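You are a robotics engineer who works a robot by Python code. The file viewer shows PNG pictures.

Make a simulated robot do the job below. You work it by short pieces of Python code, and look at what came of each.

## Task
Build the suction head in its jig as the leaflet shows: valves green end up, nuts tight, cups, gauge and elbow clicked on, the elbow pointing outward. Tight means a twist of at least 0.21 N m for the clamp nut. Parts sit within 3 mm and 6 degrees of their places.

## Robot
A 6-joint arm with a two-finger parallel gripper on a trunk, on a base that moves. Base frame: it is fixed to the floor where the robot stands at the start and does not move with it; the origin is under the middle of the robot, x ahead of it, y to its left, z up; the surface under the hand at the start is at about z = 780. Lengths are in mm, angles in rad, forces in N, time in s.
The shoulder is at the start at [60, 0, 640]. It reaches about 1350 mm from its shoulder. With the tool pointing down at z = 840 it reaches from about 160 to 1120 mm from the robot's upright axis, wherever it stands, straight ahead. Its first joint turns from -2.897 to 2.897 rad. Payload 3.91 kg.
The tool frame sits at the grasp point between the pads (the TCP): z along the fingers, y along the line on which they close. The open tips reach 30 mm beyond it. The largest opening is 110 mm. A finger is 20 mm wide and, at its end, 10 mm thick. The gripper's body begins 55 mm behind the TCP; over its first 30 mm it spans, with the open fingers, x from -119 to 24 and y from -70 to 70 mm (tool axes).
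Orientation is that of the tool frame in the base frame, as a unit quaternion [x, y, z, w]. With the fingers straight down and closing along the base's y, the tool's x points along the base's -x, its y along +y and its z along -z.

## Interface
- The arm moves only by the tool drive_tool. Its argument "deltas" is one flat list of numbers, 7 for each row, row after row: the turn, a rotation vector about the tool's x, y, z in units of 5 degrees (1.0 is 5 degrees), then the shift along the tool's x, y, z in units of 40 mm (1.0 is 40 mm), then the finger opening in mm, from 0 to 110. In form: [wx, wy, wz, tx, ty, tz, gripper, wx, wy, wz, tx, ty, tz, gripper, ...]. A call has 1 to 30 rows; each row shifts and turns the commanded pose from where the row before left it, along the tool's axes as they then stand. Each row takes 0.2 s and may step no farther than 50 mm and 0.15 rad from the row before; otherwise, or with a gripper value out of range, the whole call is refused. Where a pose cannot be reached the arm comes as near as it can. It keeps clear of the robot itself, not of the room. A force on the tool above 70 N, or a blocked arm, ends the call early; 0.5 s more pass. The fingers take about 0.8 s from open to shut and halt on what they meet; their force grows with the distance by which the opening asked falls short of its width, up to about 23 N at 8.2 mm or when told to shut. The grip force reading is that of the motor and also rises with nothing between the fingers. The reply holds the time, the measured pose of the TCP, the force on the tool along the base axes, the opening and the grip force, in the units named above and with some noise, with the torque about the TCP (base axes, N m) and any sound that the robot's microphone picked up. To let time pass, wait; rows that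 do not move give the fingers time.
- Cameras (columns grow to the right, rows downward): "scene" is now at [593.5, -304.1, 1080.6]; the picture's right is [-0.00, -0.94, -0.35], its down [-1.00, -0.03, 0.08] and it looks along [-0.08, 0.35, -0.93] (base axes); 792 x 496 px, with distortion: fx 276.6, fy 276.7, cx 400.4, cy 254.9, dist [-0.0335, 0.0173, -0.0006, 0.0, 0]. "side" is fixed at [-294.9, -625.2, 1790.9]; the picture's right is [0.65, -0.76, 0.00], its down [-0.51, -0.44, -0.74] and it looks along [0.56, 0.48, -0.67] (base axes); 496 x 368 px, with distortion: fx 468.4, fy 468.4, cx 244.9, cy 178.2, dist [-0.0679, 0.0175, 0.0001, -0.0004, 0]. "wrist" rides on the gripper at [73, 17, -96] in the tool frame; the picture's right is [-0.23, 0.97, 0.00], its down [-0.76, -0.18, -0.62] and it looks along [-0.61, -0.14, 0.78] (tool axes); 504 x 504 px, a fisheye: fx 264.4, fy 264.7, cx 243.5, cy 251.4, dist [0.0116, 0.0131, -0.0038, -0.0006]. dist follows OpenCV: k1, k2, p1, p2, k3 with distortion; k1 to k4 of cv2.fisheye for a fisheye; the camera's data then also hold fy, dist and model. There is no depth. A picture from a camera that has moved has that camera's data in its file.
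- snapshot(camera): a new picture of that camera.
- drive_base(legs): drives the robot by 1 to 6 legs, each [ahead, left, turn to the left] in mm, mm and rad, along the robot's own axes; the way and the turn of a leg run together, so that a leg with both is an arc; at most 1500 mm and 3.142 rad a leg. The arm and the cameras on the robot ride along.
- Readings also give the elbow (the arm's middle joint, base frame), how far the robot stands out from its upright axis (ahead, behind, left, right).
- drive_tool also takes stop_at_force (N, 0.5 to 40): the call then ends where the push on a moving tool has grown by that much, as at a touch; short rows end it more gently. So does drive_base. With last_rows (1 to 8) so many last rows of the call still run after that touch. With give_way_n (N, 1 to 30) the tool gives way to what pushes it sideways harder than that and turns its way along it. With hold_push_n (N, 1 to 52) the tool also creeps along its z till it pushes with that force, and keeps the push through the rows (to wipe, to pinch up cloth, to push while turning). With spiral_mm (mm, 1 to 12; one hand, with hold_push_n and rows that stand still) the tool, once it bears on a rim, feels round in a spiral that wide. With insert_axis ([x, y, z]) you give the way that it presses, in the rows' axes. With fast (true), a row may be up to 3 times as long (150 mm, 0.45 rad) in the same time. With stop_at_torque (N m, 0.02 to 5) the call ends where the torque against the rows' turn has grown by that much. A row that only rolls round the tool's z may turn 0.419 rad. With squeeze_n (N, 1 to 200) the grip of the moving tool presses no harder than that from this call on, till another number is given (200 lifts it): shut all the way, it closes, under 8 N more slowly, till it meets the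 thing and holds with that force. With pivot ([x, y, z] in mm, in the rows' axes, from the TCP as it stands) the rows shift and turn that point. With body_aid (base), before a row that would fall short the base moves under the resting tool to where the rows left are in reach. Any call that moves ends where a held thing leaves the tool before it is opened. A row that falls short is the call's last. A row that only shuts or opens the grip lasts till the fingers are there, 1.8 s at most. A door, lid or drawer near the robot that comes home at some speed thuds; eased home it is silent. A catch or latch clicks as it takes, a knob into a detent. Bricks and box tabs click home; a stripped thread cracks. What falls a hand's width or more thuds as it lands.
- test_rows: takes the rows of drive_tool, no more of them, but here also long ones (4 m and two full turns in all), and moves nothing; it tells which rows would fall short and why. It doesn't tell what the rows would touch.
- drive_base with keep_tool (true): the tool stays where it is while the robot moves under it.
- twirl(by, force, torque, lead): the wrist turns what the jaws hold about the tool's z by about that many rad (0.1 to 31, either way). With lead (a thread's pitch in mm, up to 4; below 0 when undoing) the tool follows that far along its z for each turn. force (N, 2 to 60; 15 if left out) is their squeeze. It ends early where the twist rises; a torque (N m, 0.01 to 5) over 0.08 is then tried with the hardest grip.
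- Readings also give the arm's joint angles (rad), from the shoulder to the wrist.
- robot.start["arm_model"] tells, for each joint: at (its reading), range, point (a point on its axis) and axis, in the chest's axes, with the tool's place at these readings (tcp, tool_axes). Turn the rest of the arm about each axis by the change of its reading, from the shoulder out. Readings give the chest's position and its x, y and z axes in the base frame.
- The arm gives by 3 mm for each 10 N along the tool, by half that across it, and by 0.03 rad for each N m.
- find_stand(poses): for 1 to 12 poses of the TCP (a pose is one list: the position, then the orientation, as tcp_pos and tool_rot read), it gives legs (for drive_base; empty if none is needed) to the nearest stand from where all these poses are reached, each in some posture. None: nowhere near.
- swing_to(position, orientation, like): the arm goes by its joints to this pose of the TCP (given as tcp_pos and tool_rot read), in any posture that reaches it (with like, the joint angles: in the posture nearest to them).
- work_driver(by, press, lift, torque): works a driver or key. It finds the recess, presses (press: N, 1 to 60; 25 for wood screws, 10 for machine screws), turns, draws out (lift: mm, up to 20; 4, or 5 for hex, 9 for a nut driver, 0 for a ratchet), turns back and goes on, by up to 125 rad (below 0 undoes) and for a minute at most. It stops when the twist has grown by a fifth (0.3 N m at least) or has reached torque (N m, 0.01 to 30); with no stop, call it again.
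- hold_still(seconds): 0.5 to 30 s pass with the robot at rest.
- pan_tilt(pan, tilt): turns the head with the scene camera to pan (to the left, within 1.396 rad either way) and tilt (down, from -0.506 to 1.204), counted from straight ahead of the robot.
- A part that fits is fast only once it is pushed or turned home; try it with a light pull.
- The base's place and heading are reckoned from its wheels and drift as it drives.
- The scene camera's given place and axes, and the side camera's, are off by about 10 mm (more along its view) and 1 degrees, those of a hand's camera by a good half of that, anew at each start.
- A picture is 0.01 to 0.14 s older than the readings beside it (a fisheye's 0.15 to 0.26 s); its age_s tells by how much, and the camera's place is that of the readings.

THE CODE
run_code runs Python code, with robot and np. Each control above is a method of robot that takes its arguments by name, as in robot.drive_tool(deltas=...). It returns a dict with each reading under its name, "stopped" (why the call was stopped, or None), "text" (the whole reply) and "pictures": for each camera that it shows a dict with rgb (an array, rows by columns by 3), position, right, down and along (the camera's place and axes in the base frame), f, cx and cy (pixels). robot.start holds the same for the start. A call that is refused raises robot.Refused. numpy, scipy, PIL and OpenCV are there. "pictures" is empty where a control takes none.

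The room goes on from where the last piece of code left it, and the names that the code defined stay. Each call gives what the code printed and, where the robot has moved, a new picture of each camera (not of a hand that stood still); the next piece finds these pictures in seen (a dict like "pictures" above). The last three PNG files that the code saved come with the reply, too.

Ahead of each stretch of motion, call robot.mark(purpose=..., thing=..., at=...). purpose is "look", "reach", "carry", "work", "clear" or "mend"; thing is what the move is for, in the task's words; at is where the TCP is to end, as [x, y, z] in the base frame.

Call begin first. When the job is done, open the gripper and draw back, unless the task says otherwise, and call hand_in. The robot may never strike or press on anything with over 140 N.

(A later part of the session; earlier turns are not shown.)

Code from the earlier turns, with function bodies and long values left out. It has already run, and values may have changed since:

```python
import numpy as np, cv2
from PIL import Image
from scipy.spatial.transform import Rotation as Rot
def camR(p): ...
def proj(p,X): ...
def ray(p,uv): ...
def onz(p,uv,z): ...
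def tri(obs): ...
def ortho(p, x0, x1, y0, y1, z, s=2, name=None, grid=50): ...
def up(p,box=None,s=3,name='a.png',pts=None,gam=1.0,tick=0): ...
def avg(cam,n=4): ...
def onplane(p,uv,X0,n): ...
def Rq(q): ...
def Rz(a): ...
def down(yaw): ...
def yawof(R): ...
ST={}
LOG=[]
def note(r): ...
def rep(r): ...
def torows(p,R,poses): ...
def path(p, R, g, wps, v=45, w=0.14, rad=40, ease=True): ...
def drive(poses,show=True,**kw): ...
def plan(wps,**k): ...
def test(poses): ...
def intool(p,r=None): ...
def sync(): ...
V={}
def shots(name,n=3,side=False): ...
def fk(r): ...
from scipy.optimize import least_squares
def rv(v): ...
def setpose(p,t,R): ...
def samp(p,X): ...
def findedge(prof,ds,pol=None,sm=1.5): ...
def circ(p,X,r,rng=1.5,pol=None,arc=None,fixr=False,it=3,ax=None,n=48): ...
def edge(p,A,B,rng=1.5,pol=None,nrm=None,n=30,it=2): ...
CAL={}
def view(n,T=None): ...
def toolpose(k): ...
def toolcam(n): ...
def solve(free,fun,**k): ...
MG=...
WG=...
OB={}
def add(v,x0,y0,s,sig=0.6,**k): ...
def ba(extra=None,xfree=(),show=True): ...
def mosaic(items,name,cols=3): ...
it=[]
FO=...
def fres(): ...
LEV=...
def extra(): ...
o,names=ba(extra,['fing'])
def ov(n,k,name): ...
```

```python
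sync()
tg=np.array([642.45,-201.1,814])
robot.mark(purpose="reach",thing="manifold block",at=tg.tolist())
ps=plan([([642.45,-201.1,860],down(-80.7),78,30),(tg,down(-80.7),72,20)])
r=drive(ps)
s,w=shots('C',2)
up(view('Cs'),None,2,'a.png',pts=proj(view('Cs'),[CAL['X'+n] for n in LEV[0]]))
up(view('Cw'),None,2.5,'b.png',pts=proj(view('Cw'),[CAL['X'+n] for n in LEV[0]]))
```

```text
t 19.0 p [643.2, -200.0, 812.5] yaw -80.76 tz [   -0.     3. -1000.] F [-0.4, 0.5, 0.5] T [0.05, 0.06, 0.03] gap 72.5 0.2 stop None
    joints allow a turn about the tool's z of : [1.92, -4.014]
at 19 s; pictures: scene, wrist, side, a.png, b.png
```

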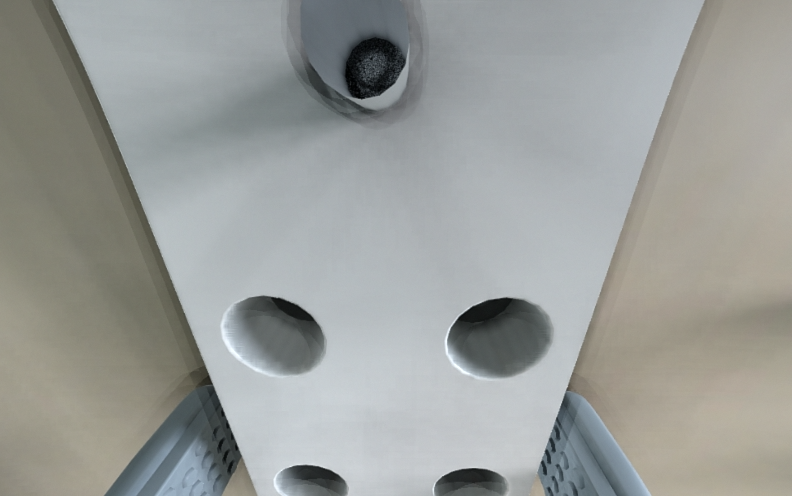

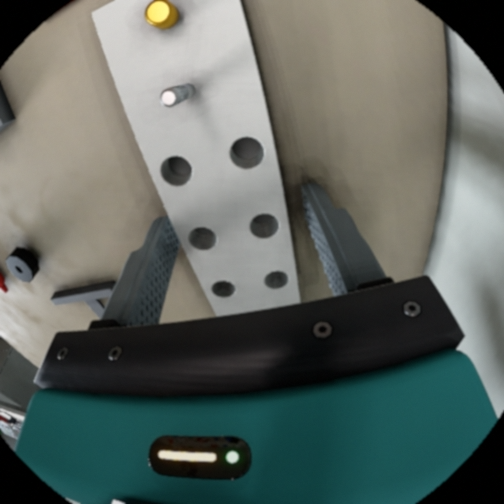

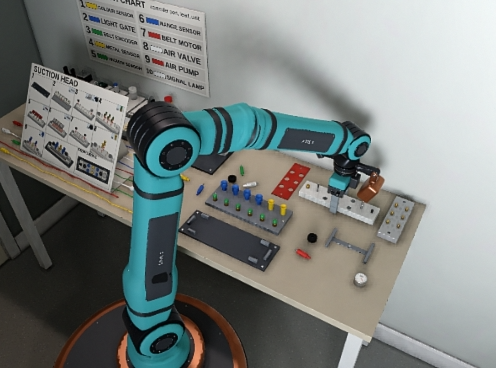

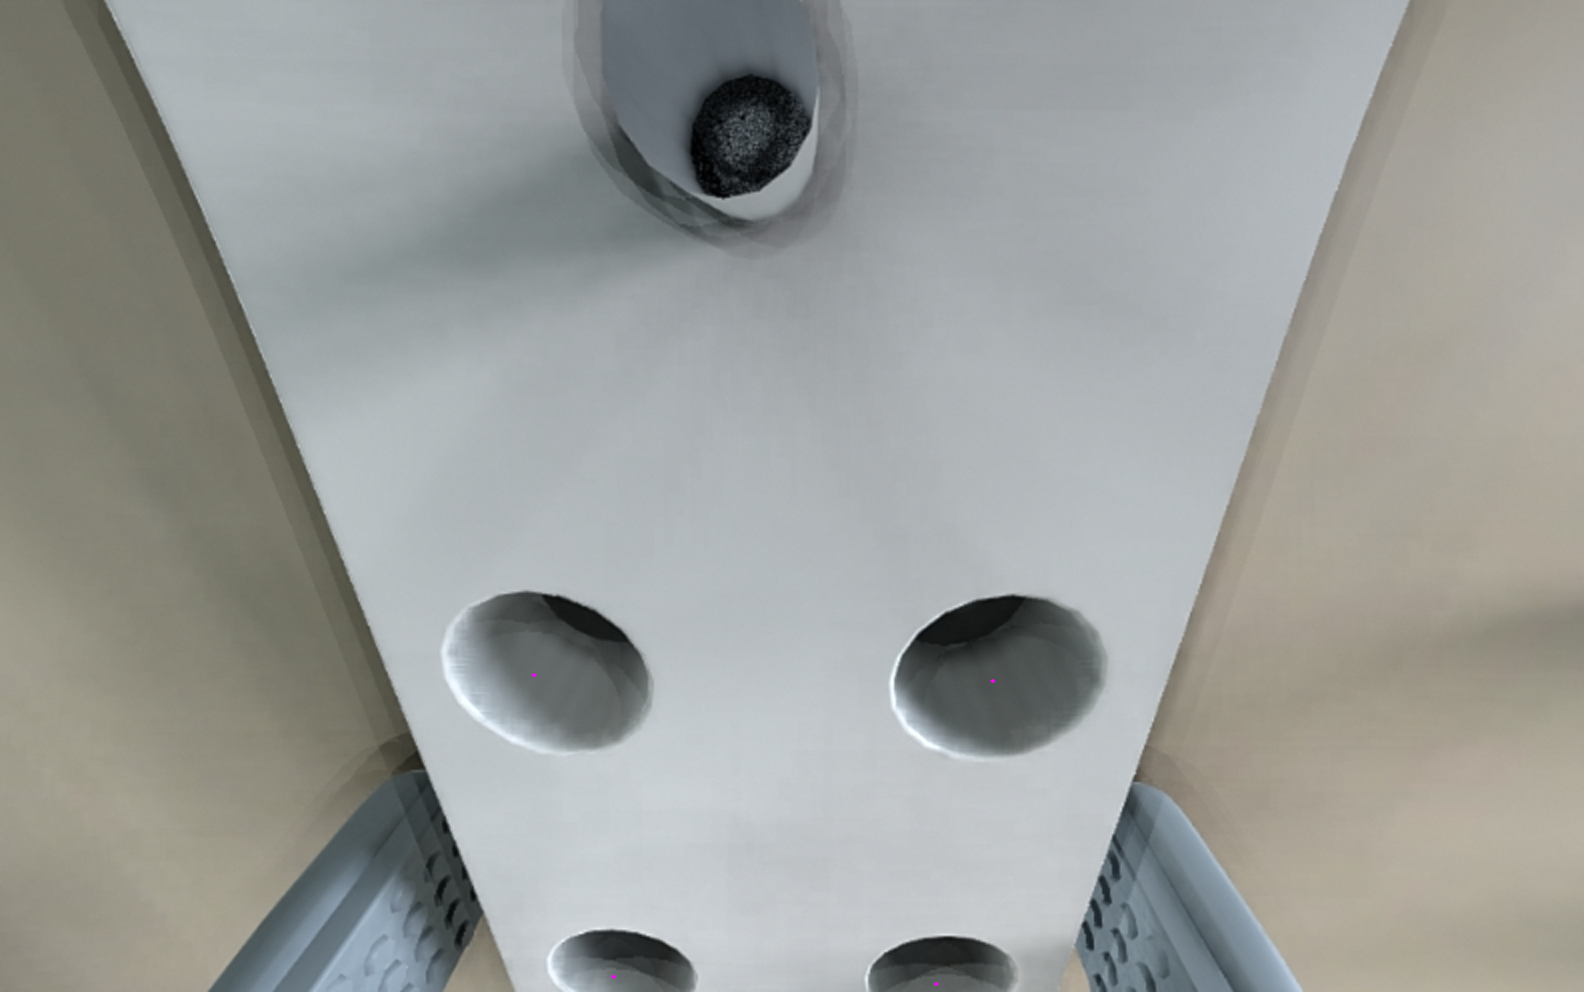

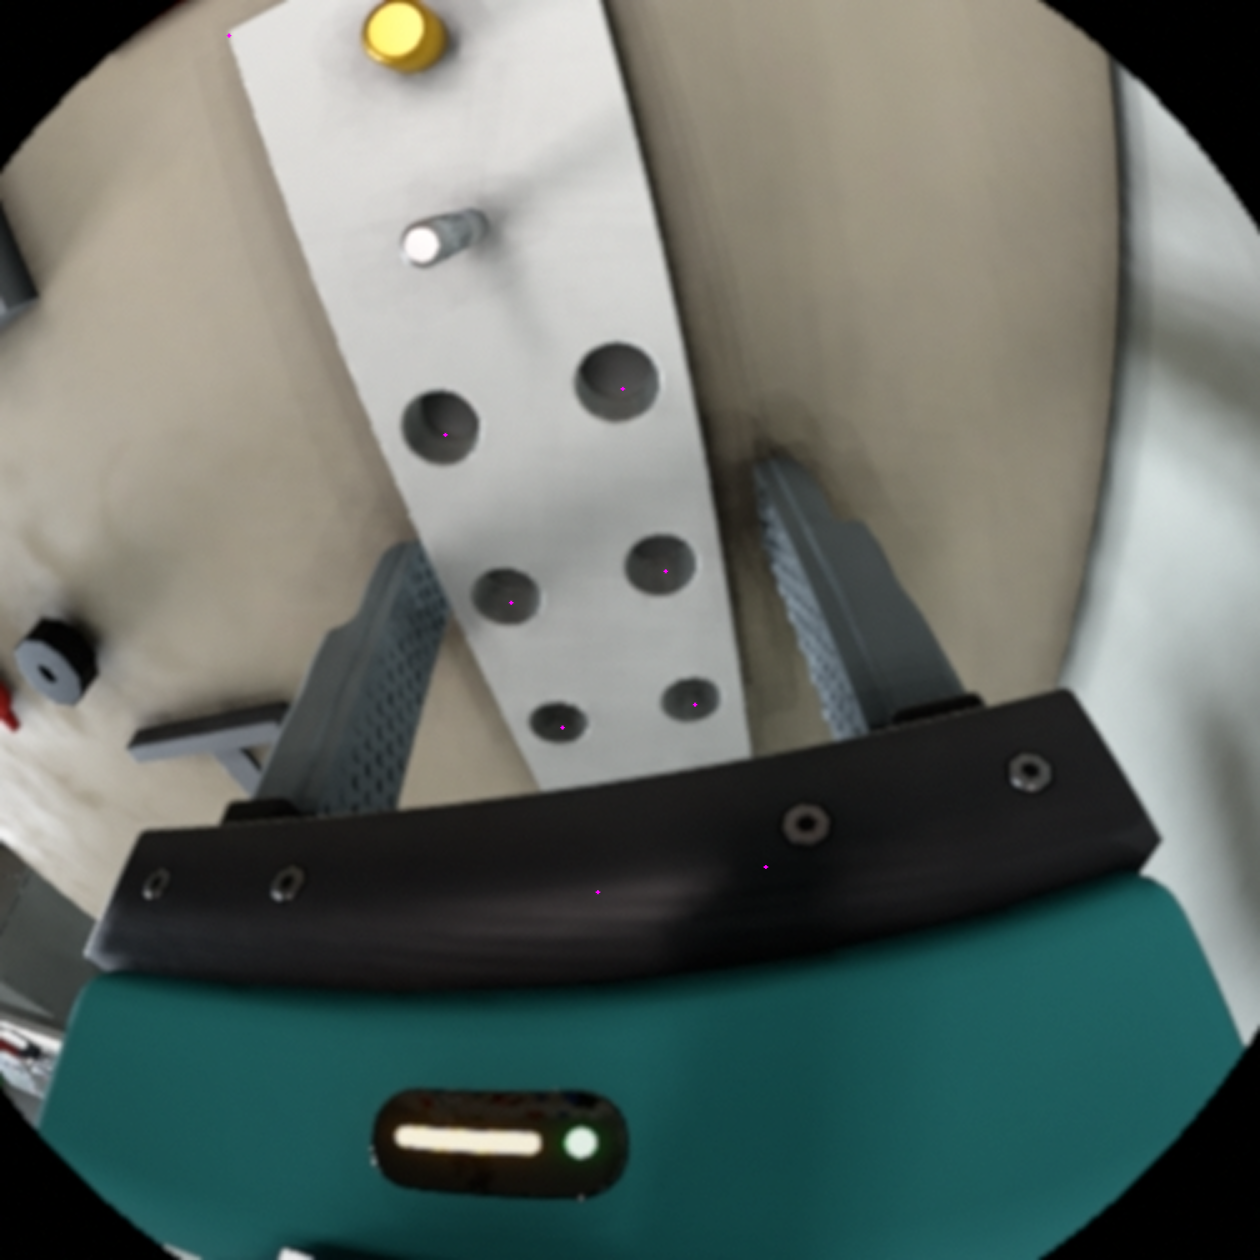

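```python
DK=[-.577,-.577,-.577]; BR_=[.577,.577,.577]
for v,hs in [('Cs',[2,5]),('Cw',range(6)),('Bs',range(6)),('Bw',range(6)),('0s',range(6)),('1s',range(6))]:
    for h in hs:
        c=circ(view(v),CAL['Xbh%d'%h],6.6,rng=2.0,pol=BR_,it=4); 
        if v[0] in 'CB': print(v,h,c['X']-CAL['Xbh%d'%h],'r %.2f res %.2f'%(c['r'],c['res']))
        OB[v,'bh%d'%h]=(c['uv'],1.0 if v=='Cs' else 0.3)
add('Cw',0,0,2.5,bc1=(229,31))
o,names=ba(extra,['fing'])
for n in LEV[0]+LEV[2]: print(n,CAL['X'+n])
```

```text
Cs 2 [-1.22 -0.03  0.  ] r 7.00 res 0.06
Cs 5 [-0.44  0.03  0.  ] r 7.08 res 0.05
Cw 0 [-0.92  1.05  0.  ] r 7.03 res 0.03
Cw 1 [-1.    1.31  0.  ] r 7.00 res 0.04
Cw 2 [-1.04  1.42  0.  ] r 6.89 res 0.07
Cw 3 [-0.71  1.33  0.  ] r 7.01 res 0.05
Cw 4 [-0.84  1.38  0.  ] r 6.99 res 0.04
Cw 5 [-0.81  1.48  0.  ] r 6.84 res 0.06
Bs 0 [0.14 0.1  0.  ] r 7.19 res 0.05
Bs 1 [0.22 0.19 0.  ] r 7.22 res 0.03
Bs 2 [0.21 0.22 0.  ] r 7.20 res 0.05
Bs 3 [0.07 0.25 0.  ] r 7.18 res 0.06
Bs 4 [0.04 0.13 0.  ] r 7.22 res 0.04
Bs 5 [0.1  0.17 0.  ] r 7.22 res 0.03
Bw 0 [-0.32 -0.22  0.  ] r 6.85 res 0.06
Bw 1 [-0.32 -0.2   0.  ] r 6.81 res 0.05
Bw 2 [-0.28 -0.24  0.  ] r 6.80 res 0.05
Bw 3 [-0.43 -0.01  0.  ] r 6.86 res 0.06
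Bw 4 [-0.33 -0.23  0.  ] r 6.80 res 0.03
Bw 5 [-0.34 -0.26  0.  ] r 6.72 res 0.07
cost 54.78753859998113 375 146
ts [-65.4   -4.37 -17.48] [0.3  0.23 0.6 ]
tw [ 71.71  20.18 -95.57] [0.42 0.32 0.63]
fing [ 9.6  29.63  2.02  0.02  0.03] [0.09 0.58 0.32 0.25 0.18]
drs [ -0.45 -21.57  -6.6 ] [1.29 1.46 1.14] drw [0.11 5.88 9.65] [1.49 1.6  1.33]
G0s [-0.35 -0.19 -0.21] [0.77 1.32 0.07]
G1s [-0.1  -0.13 -0.07] [-0.42  1.13  0.59]
T0 [0.12 0.12 0.01] [-0.64 -0.11  0.56]
TA [-0.11 -0.01  0.34] [0.4  0.19 0.3 ]
TB [-0.31  0.24 -0.69] [-0.32 -0.05 -0.21]
TC [ 0.39 -0.29  0.39] [-0.04  0.07 -0.72]
0s rms 0.21 []
0w rms 0.29 []
1s rms 0.13 []
As rms 0.22 []
Aw rms 0.51 [('rc0', [-0.4, 1.1]), ('rc1', [0.5, 1.6])]
Bs rms 0.24 []
Bw rms 0.33 []
Cs rms 0.35 []
Cw rms 0.14 []
bc0 [650.54 -79.53 799.3 ]
bc1 [595.3  -88.81 799.26]
bc2 [ 688.86 -313.13  799.29]
bc3 [ 633.9  -322.36  799.28]
bh0 [ 651.68 -160.42  799.26]
bh1 [ 657.87 -198.06  799.28]
bh2 [ 664.05 -235.69  799.29]
bh3 [ 620.   -165.64  799.24]
bh4 [ 626.18 -203.26  799.27]
bh5 [ 632.35 -240.94  799.28]
js0 [340.08  91.25 787.79]
js1 [266.96  78.61 787.8 ]
js2 [ 384.66 -161.47  787.83]
js3 [ 311.53 -174.21  787.82]
at 19 s; pictures: none, as the robot has not moved
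```

```python
def grip(g,show=True,**kw):
    r=note(robot.drive_tool(deltas=[0,0,0,0,0,0,float(g)],**kw)); ST['g']=g
    if show: rep(r)
    return r
robot.mark(purpose="reach",thing="manifold block",at=ST['p'].tolist())
r=grip(0)
JC=np.mean([CAL['Xjs%d'%i] for i in range(4)],0); print(JC)
if 50<r['finger_gap']<58:
    sync()
    robot.mark(purpose="carry",thing="manifold block",at=[float(JC[0]),float(JC[1]),819])
    p=ST['p']
    ps=plan([([p[0],p[1],850],down(-80.7),0,20),([590,-180,900],down(-70),0,30),([JC[0]+30,JC[1]-15,900],down(85),0,30),([JC[0],JC[1],880],down(100),0,20),([JC[0],JC[1],845],down(100),0,15)],rad=30,w=0.145)
    test(ps)
    if len(ps)<=30:
        r=drive(ps); s,w=shots('D',3,True)
```

```text
t 20.4 p [642.9, -199.2, 813.6] yaw -80.76 tz [    1.     4. -1000.] F [0.3, 0.3, -0.8] T [0.01, -0.01, -0.05] gap 55.8 22.9 stop None
    mean force : [0.09, 0.03, -0.2]
    joints allow a turn about the tool's z of : [1.92, -4.014]
[325.81 -41.45 787.81]
29 every row is in reach
t 27.4 p [326.1, -41.6, 844.3] yaw 99.98 tz [    2.    -4. -1000.] F [-0.3, 0.7, -1.5] T [-0.02, 0.0, 0.0] gap 55.8 22.5 stop None
    joints allow a turn about the tool's z of : [4.887, -1.047]
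at 27 s; pictures: scene, wrist, side
```

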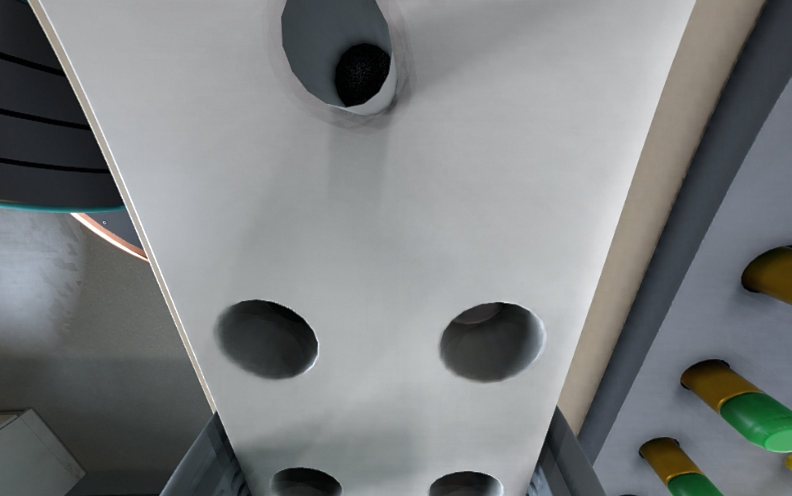

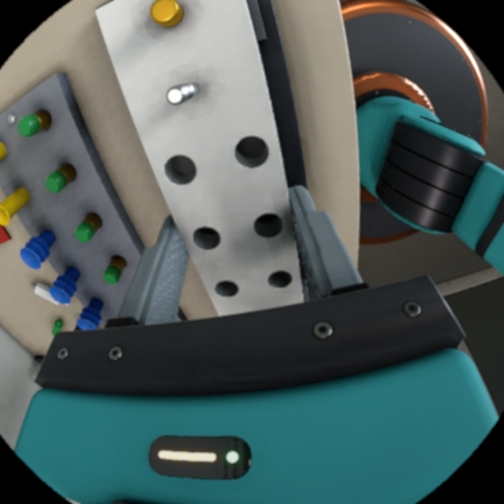

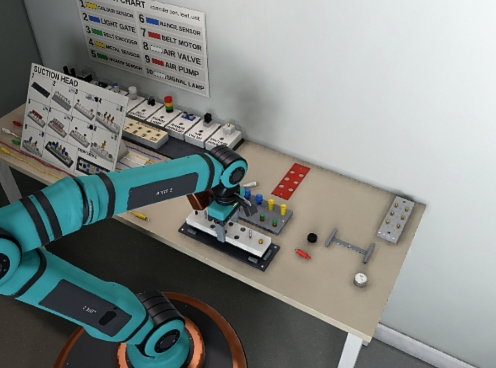

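```python
# block in the tool frame, from its holes
BH=np.array([[sx,sy,0] for sx in (38,0,-38) for sy in (16,-16)],float)
def fitblock(k,x0):
    x=np.array(x0,float)
    for it in range(2):
        obs=[]
        for c,idx in (('s',[4,5]),('w',range(6))):
            cam=toolcam(k+c); R=rv(x[3:])
            for i in idx:
                q=circ(cam,x[:3]+R@BH[i],7,rng=1.8,pol=BR_,ax=R); obs.append((cam,i,q['uv'],1 if c=='s' else .3))
        o=least_squares(lambda x:np.concatenate([(proj(c,x[:3]+rv(x[3:])@BH[i])-uv)/sg for c,i,uv,sg in obs]),x); x=o.x
    return x,o.fun
for k in 'CD':
    x,f=fitblock(k,[0,0,13.5,0,0,0]); print(k,x[:3],x[3:]*1000,f.round(1))
xb=x
pts=[CAL['X'+n] for n in ('rc3','rs1','rc1','rc2','js2','js3')]
up(view('Dw'),(0,0,380,340),4,'a.png',pts=proj(view('Dw'),pts),tick=20)
def orthoF(p,C,yaw,hx,hy,z,s,name=None,gam=1,grid=10):
    # picture up = +u (ahead), left = +v ; centred on C
    us=hx-(np.arange(int(2*hx*s))+.5)/s; vs=hy-(np.arange(int(2*hy*s))+.5)/s
    U,Vv=np.meshgrid(us,vs,indexing='ij'); X=np.stack([U,Vv,0*U],-1)@Rz(yaw).T+[C[0],C[1],z]
    uv=proj(p,X).astype(np.float32); im=cv2.remap(p['rgb'],uv[...,0],uv[...,1],cv2.INTER_CUBIC)
    if gam!=1: im=(255*(im/255.)**gam).astype(np.uint8)
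    if grid:
        ov=im.copy()
        for u in np.arange(-(hx//grid)*grid,hx,grid): cv2.line(ov,(0,int((hx-u)*s)),(im.shape[1],int((hx-u)*s)),(255,0,255) if u==0 else (0,255,255),1)
        for v in np.arange(-(hy//grid)*grid,hy,grid): cv2.line(ov,(int((hy-v)*s),0),(int((hy-v)*s),im.shape[0]),(255,0,255) if v==0 else (0,255,255),1)
        im=cv2.addWeighted(im,.72,ov,.28,0)
    if name: Image.fromarray(im).save(name)
    return im
def stack(ims,name,ax=0): Image.fromarray(np.concatenate(ims,ax)).save(name)
stack([orthoF(view(v),JC,10,50,150,z,5,gam=.6) for v,z in (('As',786),('As',796),('Aw',796))],'b.png')
```

```text
C [-0.26 -1.67 13.89] [  1.47 -11.17  -1.38] [ 0.3  0.5 -0.7  0.8 -0.8  0.9  1.4  0.6 -0.7 -0.3  0.6 -0.2 -0.6 -0.3 -0.1 -0.1]
D [-0.08  0.35 13.36] [14.54 -7.2   5.96] [-3.8 -2.1 -3.3  1.2 -0.1  1.   0.5 -0.1 -1.1 -0.3 -1.7 -0.5 -3.4 -0.1 -2.7  0.3]
at 27 s; pictures: a.png, b.png
```

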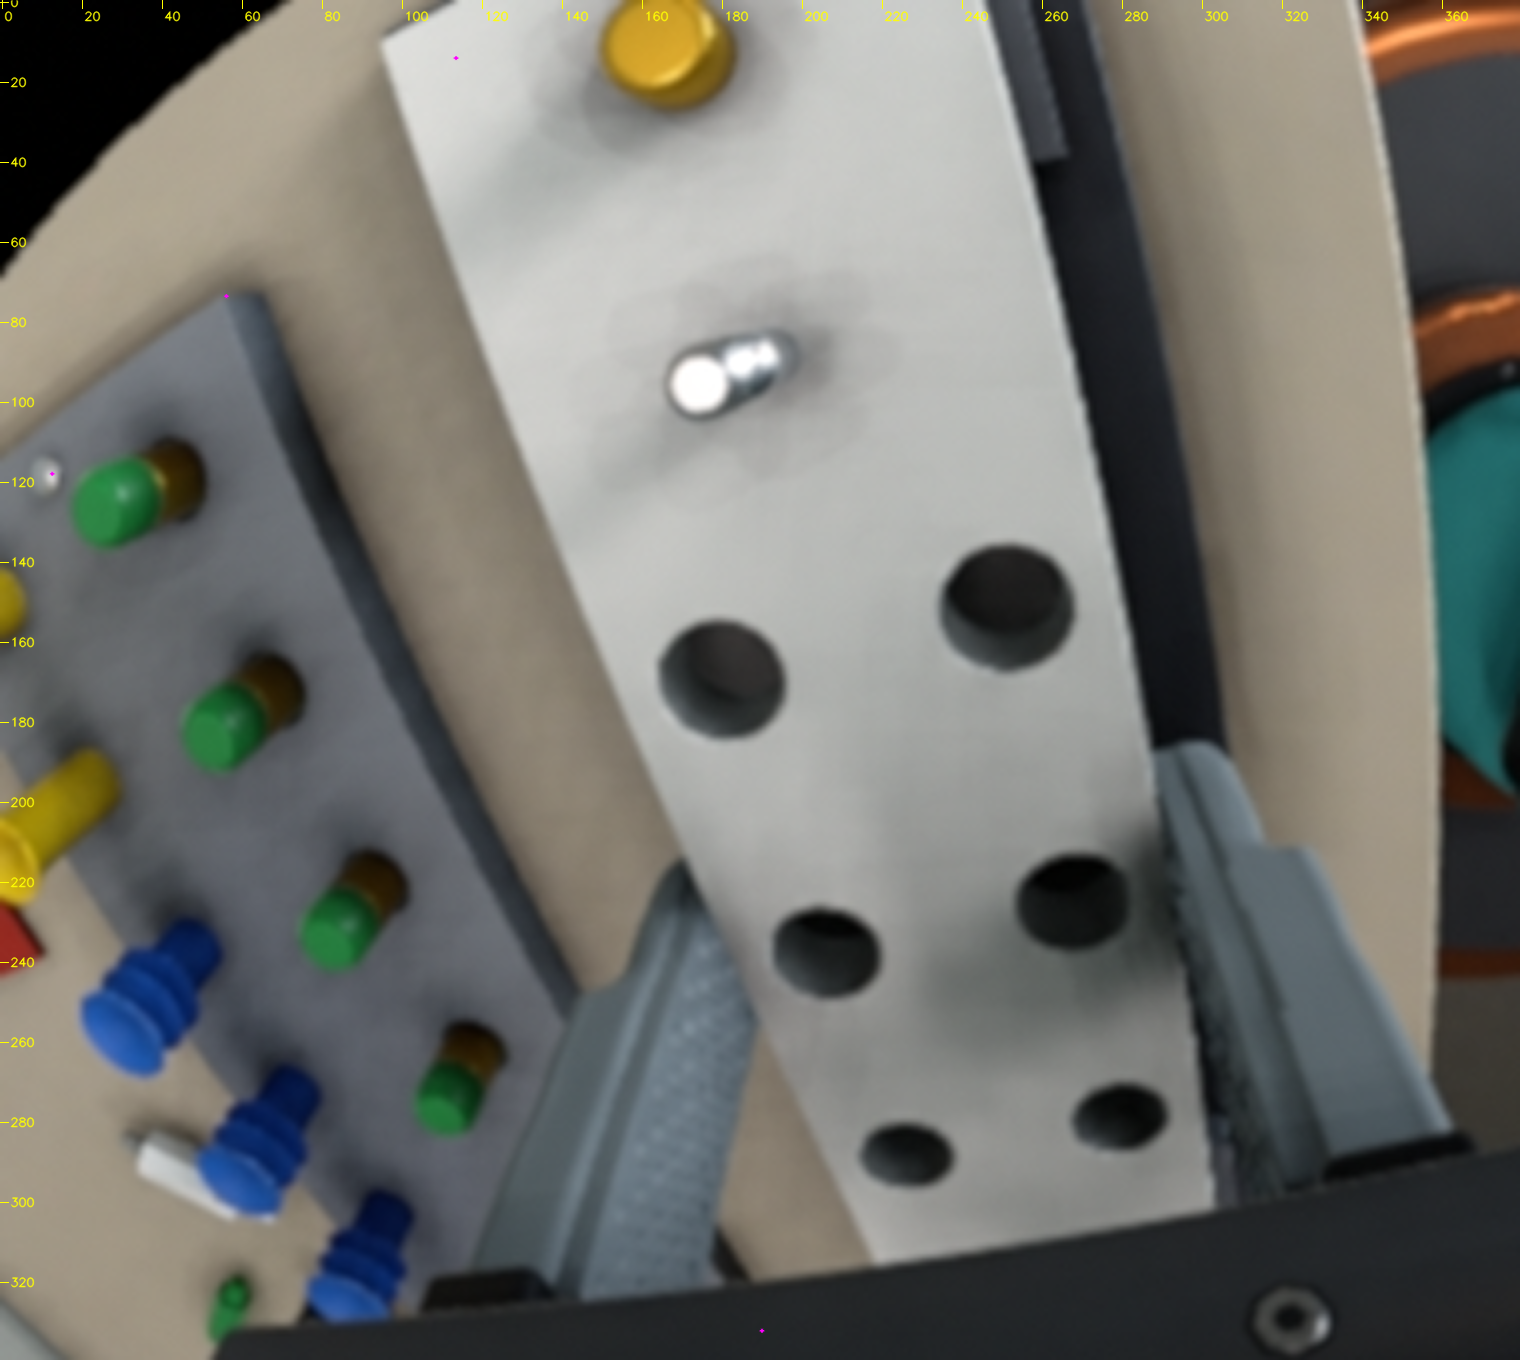

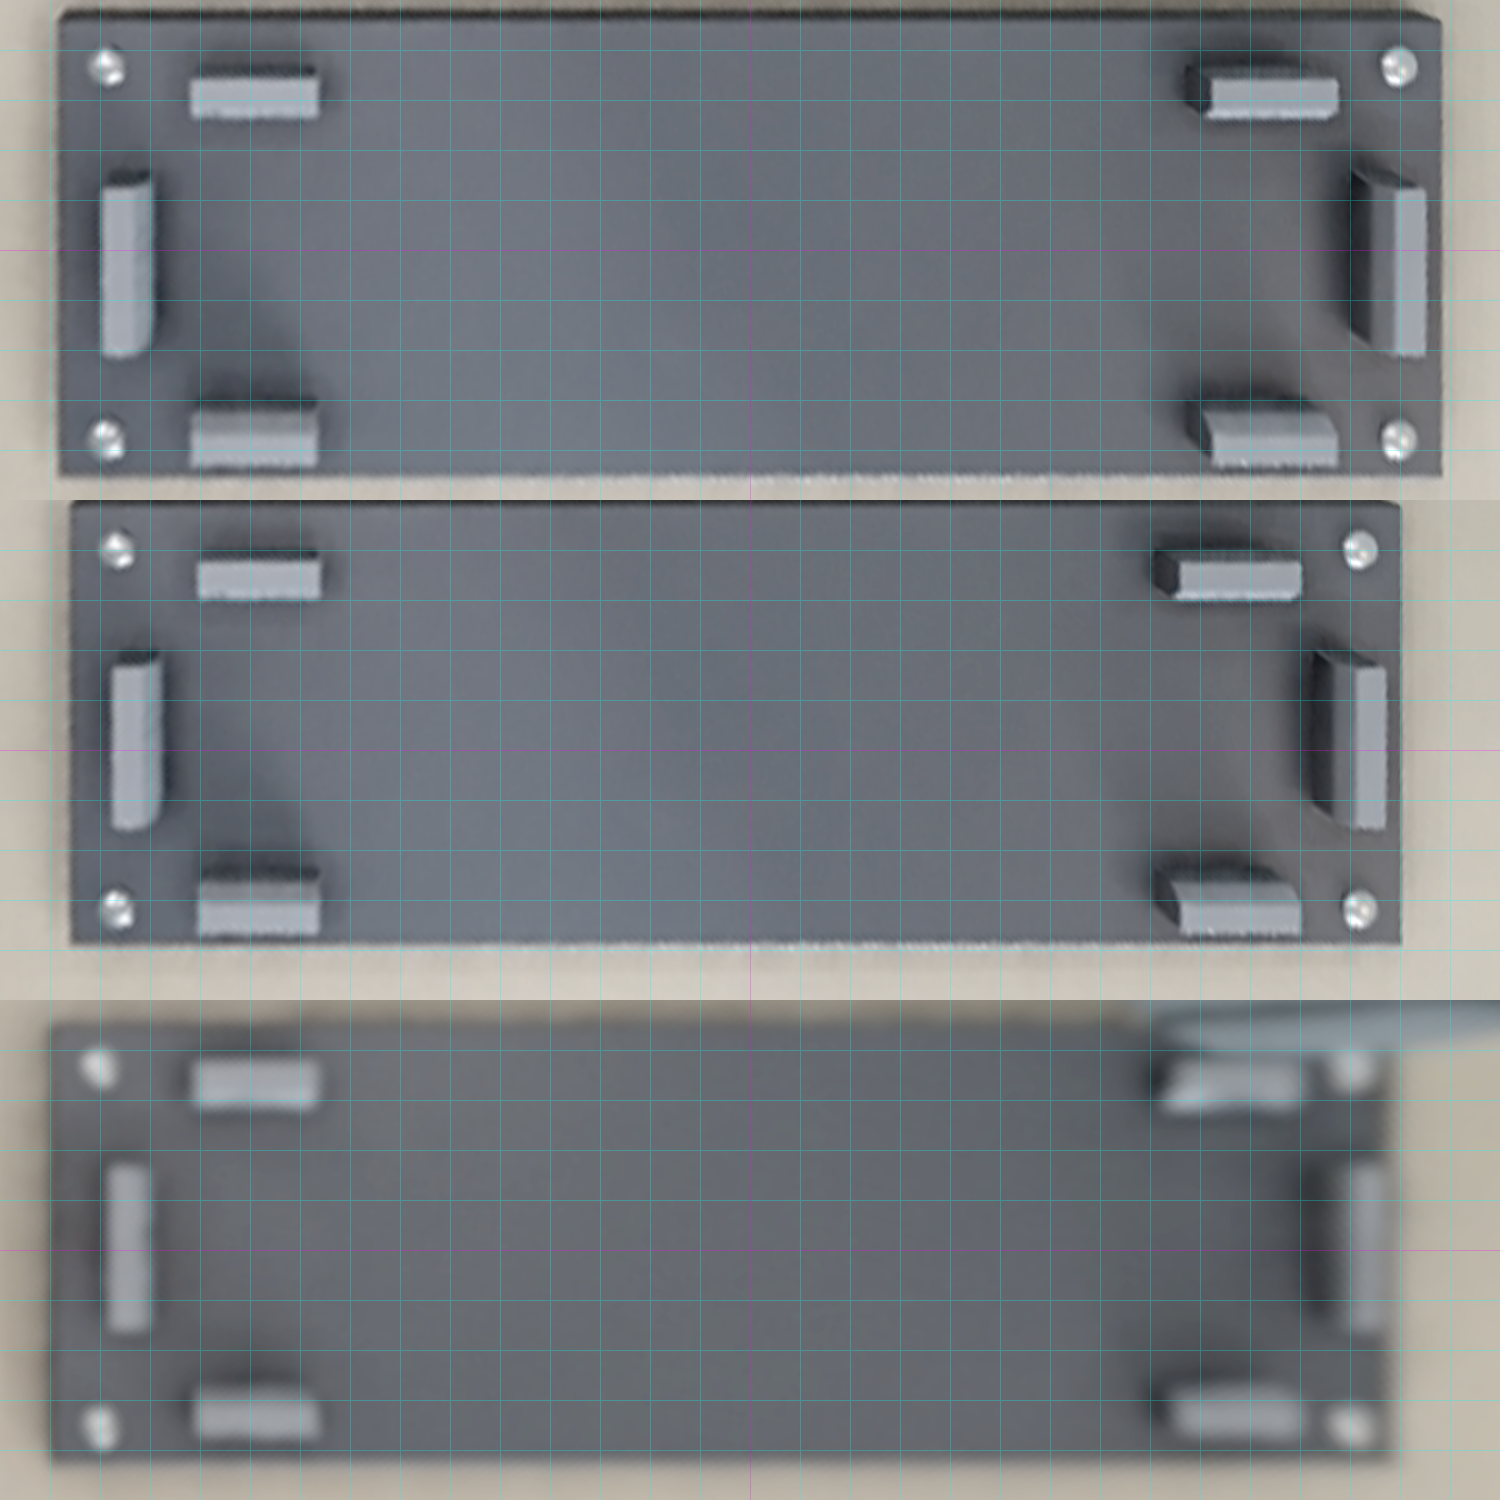

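```python
sync()
robot.mark(purpose="carry",thing="manifold block",at=[float(JC[0]),float(JC[1]),819.5])
ps=plan([([JC[0],JC[1],831],down(100),0,5),([JC[0],JC[1],818],down(100),0,2.5)],rad=0,ease=False)
r=drive(ps,stop_at_force=7)
s,w=shots('E',3,True)
up(view('Ew'),None,2.5,'a.png')
```

```text
t 29.3 p [324.9, -43.6, 828.6] yaw 100.30 tz [   -0.     3. -1000.] F [0.7, -0.2, -2.1] T [-0.02, -0.04, 0.11] gap 55.8 22.8 stop stopped in row 7: the force on the tool changed by as much as was asked; the commanded pose now lies on the row's line, as far along as the tool got
    joints allow a turn about the tool's z of : [4.887, -1.047]
    stopped in row 7 : the force on the tool changed by as much as was asked; the commanded pose now lies on the row's line, as far along as the tool got
at 29 s; pictures: scene, wrist, side, a.png
```

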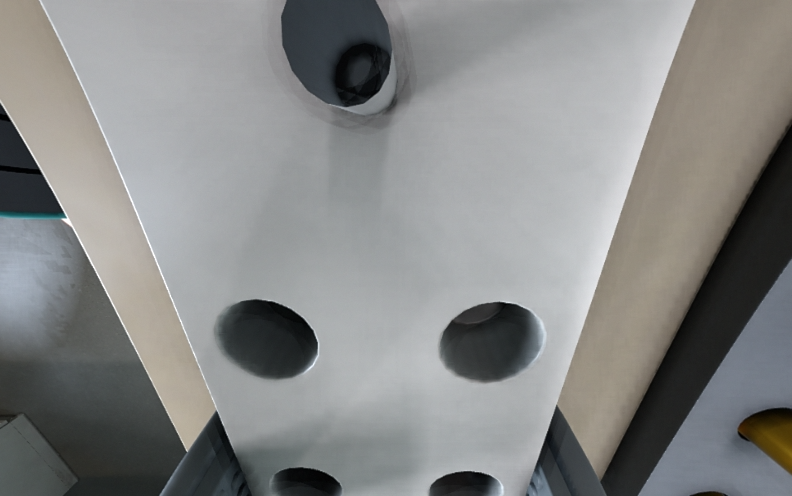

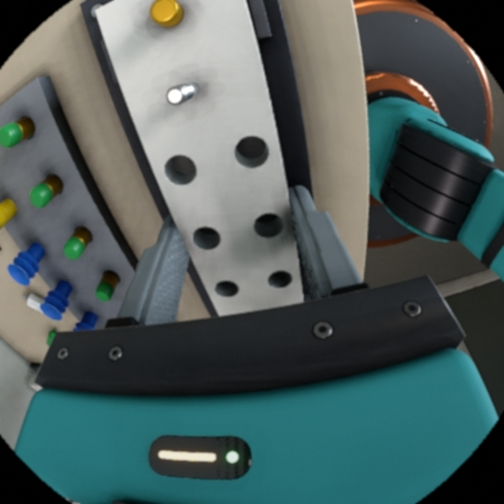

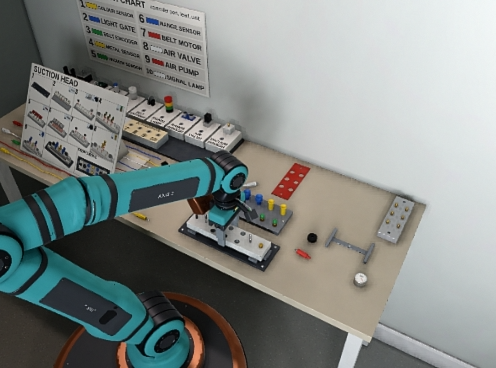

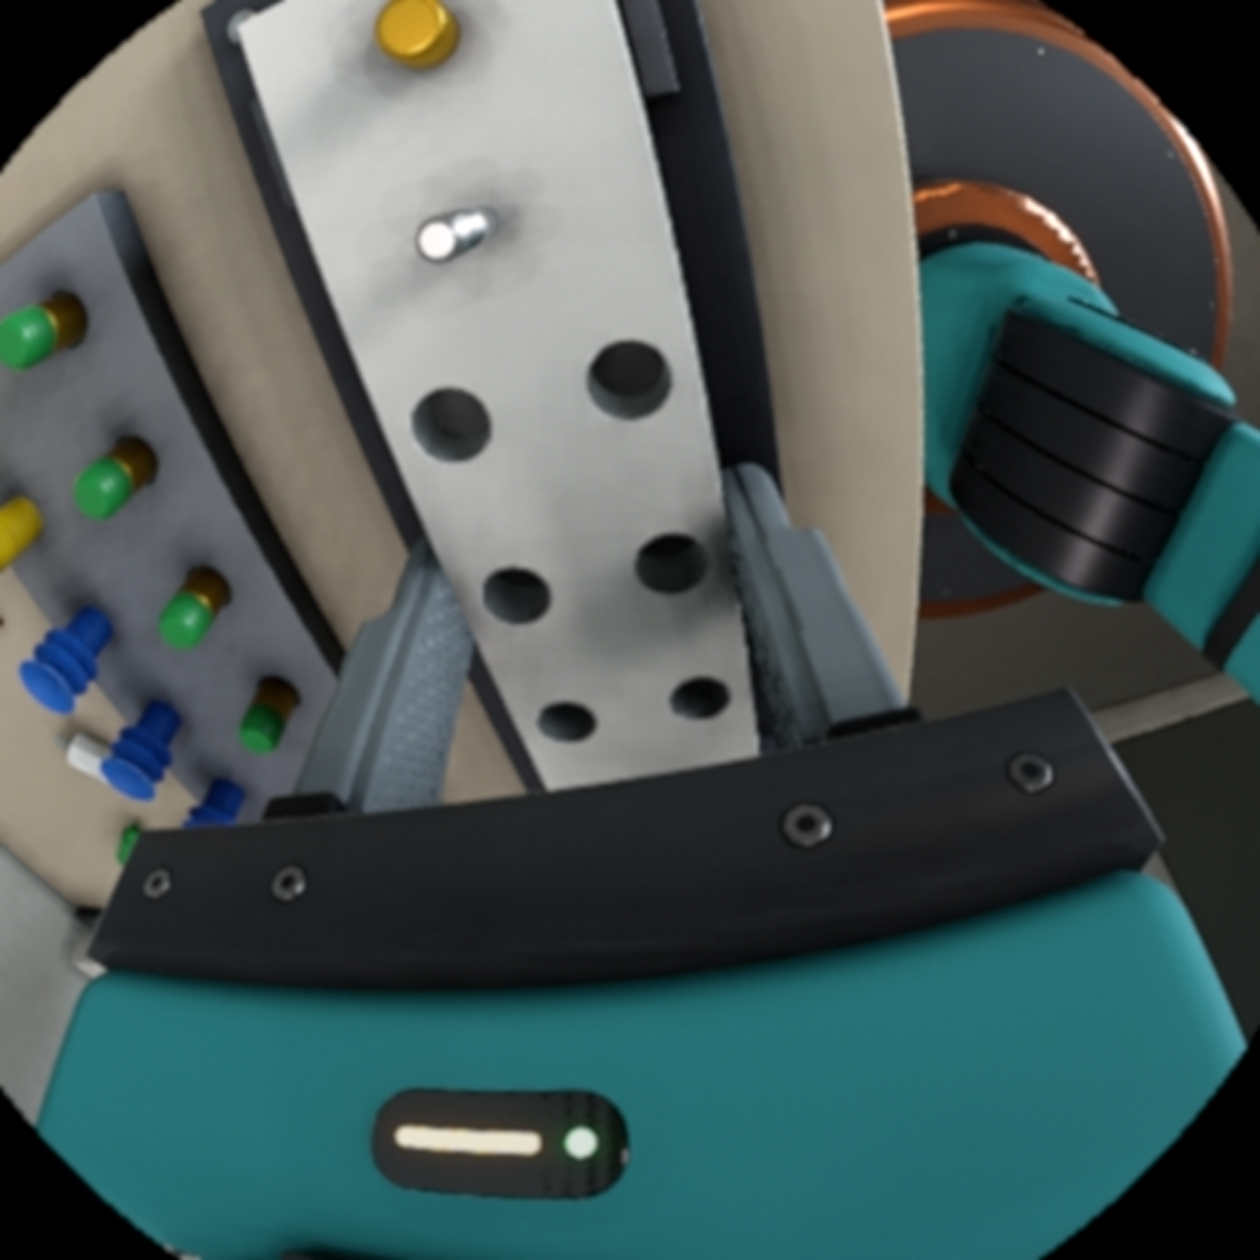

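```python
for L in LOG[4:]:
    p,R=fk(L); print(L['tcp_pos'],L['joint angles'],p-L['tcp_pos'], Rot.from_matrix(R@Rq(L['tool_rot']).T).as_rotvec()*1000, L['chest axes'][2])
for n in 'DE':
    for c in 'sw':
        p=V[n+c]; M=MG if c=='s' else WG
        R=camR(p)@M[1].T; print(n,c,p['position']-R@M[0],'yaw %.2f'%yawof(R),R[:,2]*1000)
stack([orthoF(view(v),JC,10,130,150,z,5,gam=.6) for v,z in (('Ew',786),)],'b.png')
up(view('Ew'),(0,0,380,340),4,'a.png',pts=proj(view('Ew'),pts),tick=20,gam=.7)
```

```text
[378.0, 86.6, 1031.2] [-0.265, -0.457, 0.0, 2.03, 0.0, 1.56, 0.709] [-1.98  0.58  1.87] [-3.39 -2.47 -0.13] [0.0008, 0.0, 1.0]
[642.1, -203.4, 917.1] [0.333, 0.047, 0.0, 1.801, -0.01, 1.293, 1.086] [-2.96  0.94  1.93] [-0.61 -1.48  1.68] [0.0031, -0.0008, 1.0]
[643.2, -200.0, 812.5] [0.332, 0.098, 0.0, 1.937, 0.002, 1.107, 1.075] [-2.29  0.05  3.49] [-1.21  0.69  1.58] [0.0033, -0.0008, 1.0]
[642.9, -199.2, 813.6] [0.332, 0.098, 0.0, 1.939, 0.003, 1.105, 1.073] [-2.3  -0.45  1.31] [-1.89  1.79  3.13] [0.0034, -0.0008, 1.0]
[326.1, -41.6, 844.3] [0.157, -0.545, 0.0, 2.421, -0.003, 1.264, -1.902] [-3.33  0.05  2.17] [-0.11 -1.01  0.99] [0.0005, 0.0001, 1.0]
[324.9, -43.6, 828.6] [0.166, -0.536, 0.0, 2.447, 0.003, 1.23, -1.916] [-2.14  0.79  1.55] [-1.26 -2.87 -1.55] [0.0006, 0.0001, 1.0]
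D s [325.84 -43.24 844.5 ] yaw 100.01 [  -1.25   -4.68 -999.99]
D w [326.94 -42.7  845.64] yaw 99.98 [  -1.21   -4.83 -999.99]
E s [325.45 -43.82 828.4 ] yaw 100.22 [  -2.69    2.82 -999.99]
E w [325.73 -43.58 828.59] yaw 100.23 [  -3.12    1.45 -999.99]
at 29 s; pictures: b.png, a.png
```

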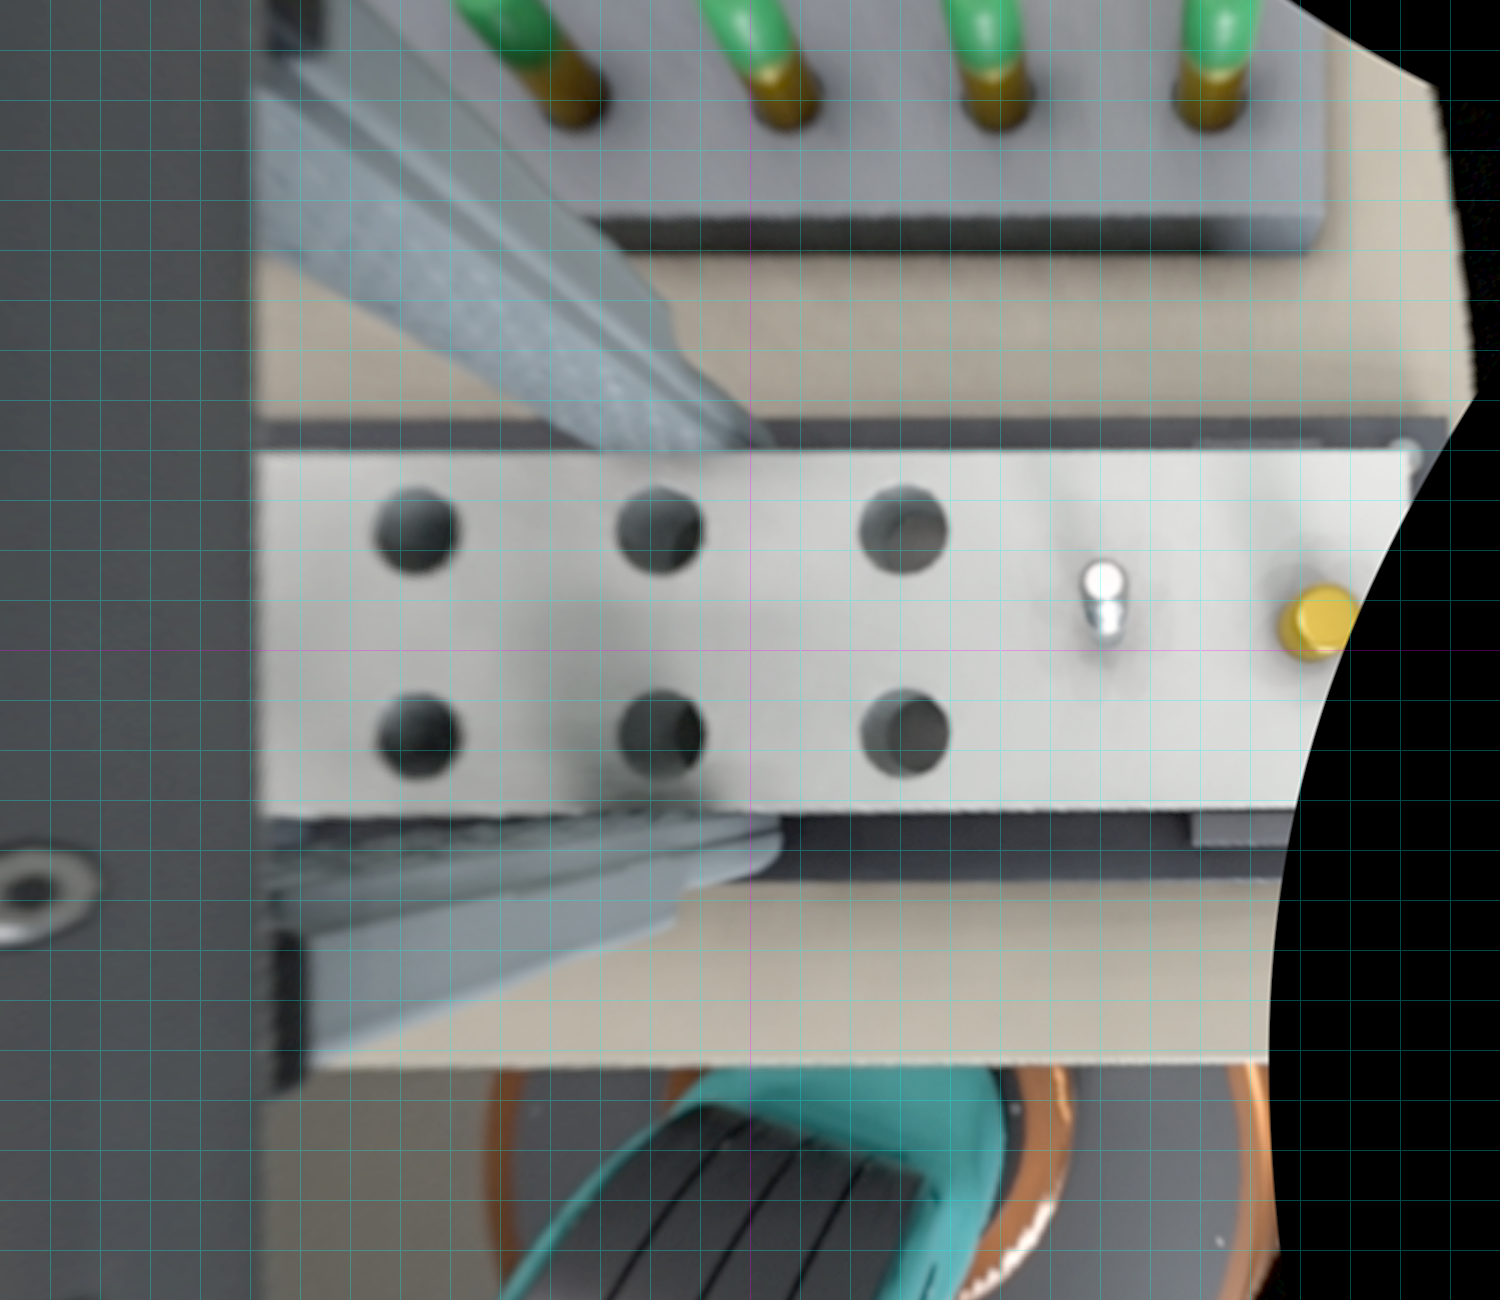

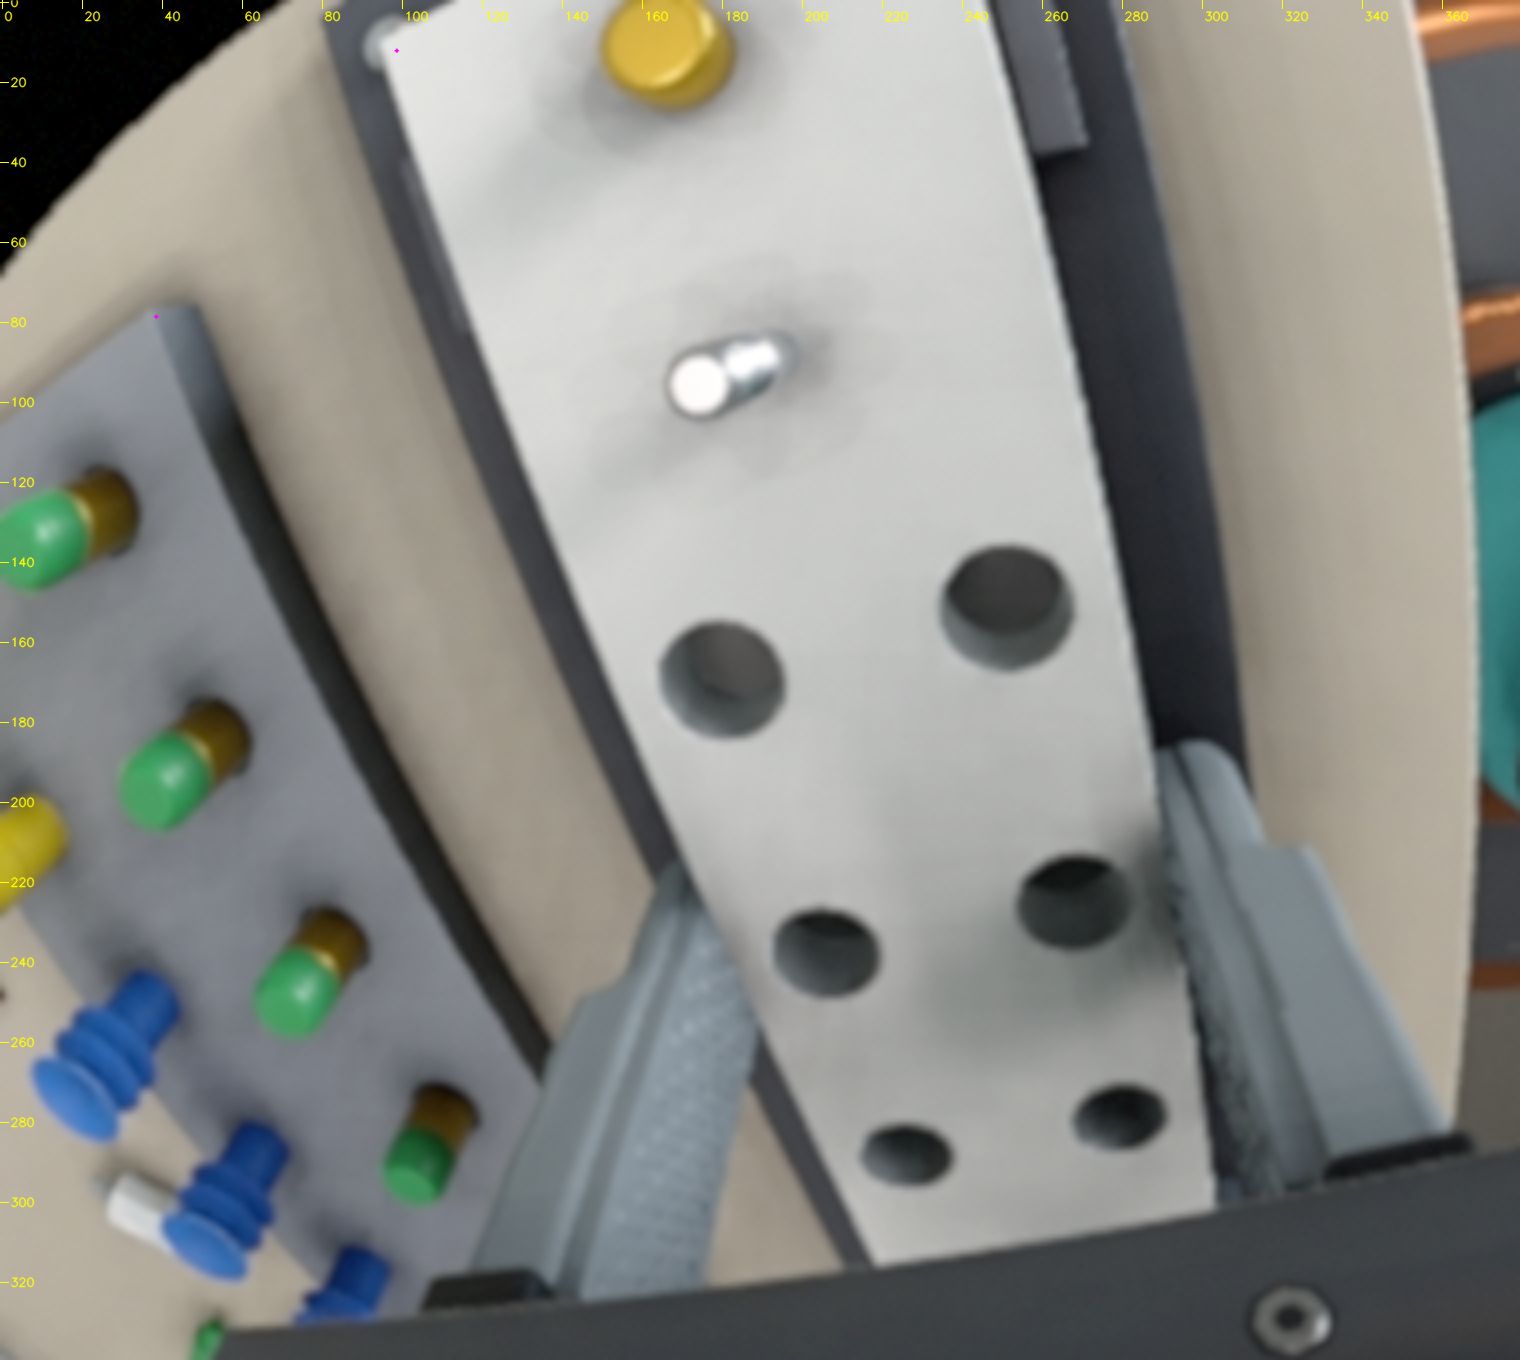

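```python
sync()
p=ST['p']; R=Rz(-0.25)@ST['R']
ps=plan([([p[0]+1.2,p[1]+1.5,827.5],R,0,1.2),([p[0]+1.2,p[1]+1.5,818],R,0,2.0)],rad=0,ease=False)
r=drive(ps,stop_at_force=12)
s,w=shots('F',3)
```

```text
t 31.0 p [326.2, -43.5, 822.1] yaw 99.98 tz [   -1.    -2. -1000.] F [0.0, -0.6, 8.5] T [-0.24, 0.0, -0.3] gap 55.8 23.0 stop None
    joints allow a turn about the tool's z of : [4.887, -1.047]
at 31 s; pictures: scene, wrist, side
```

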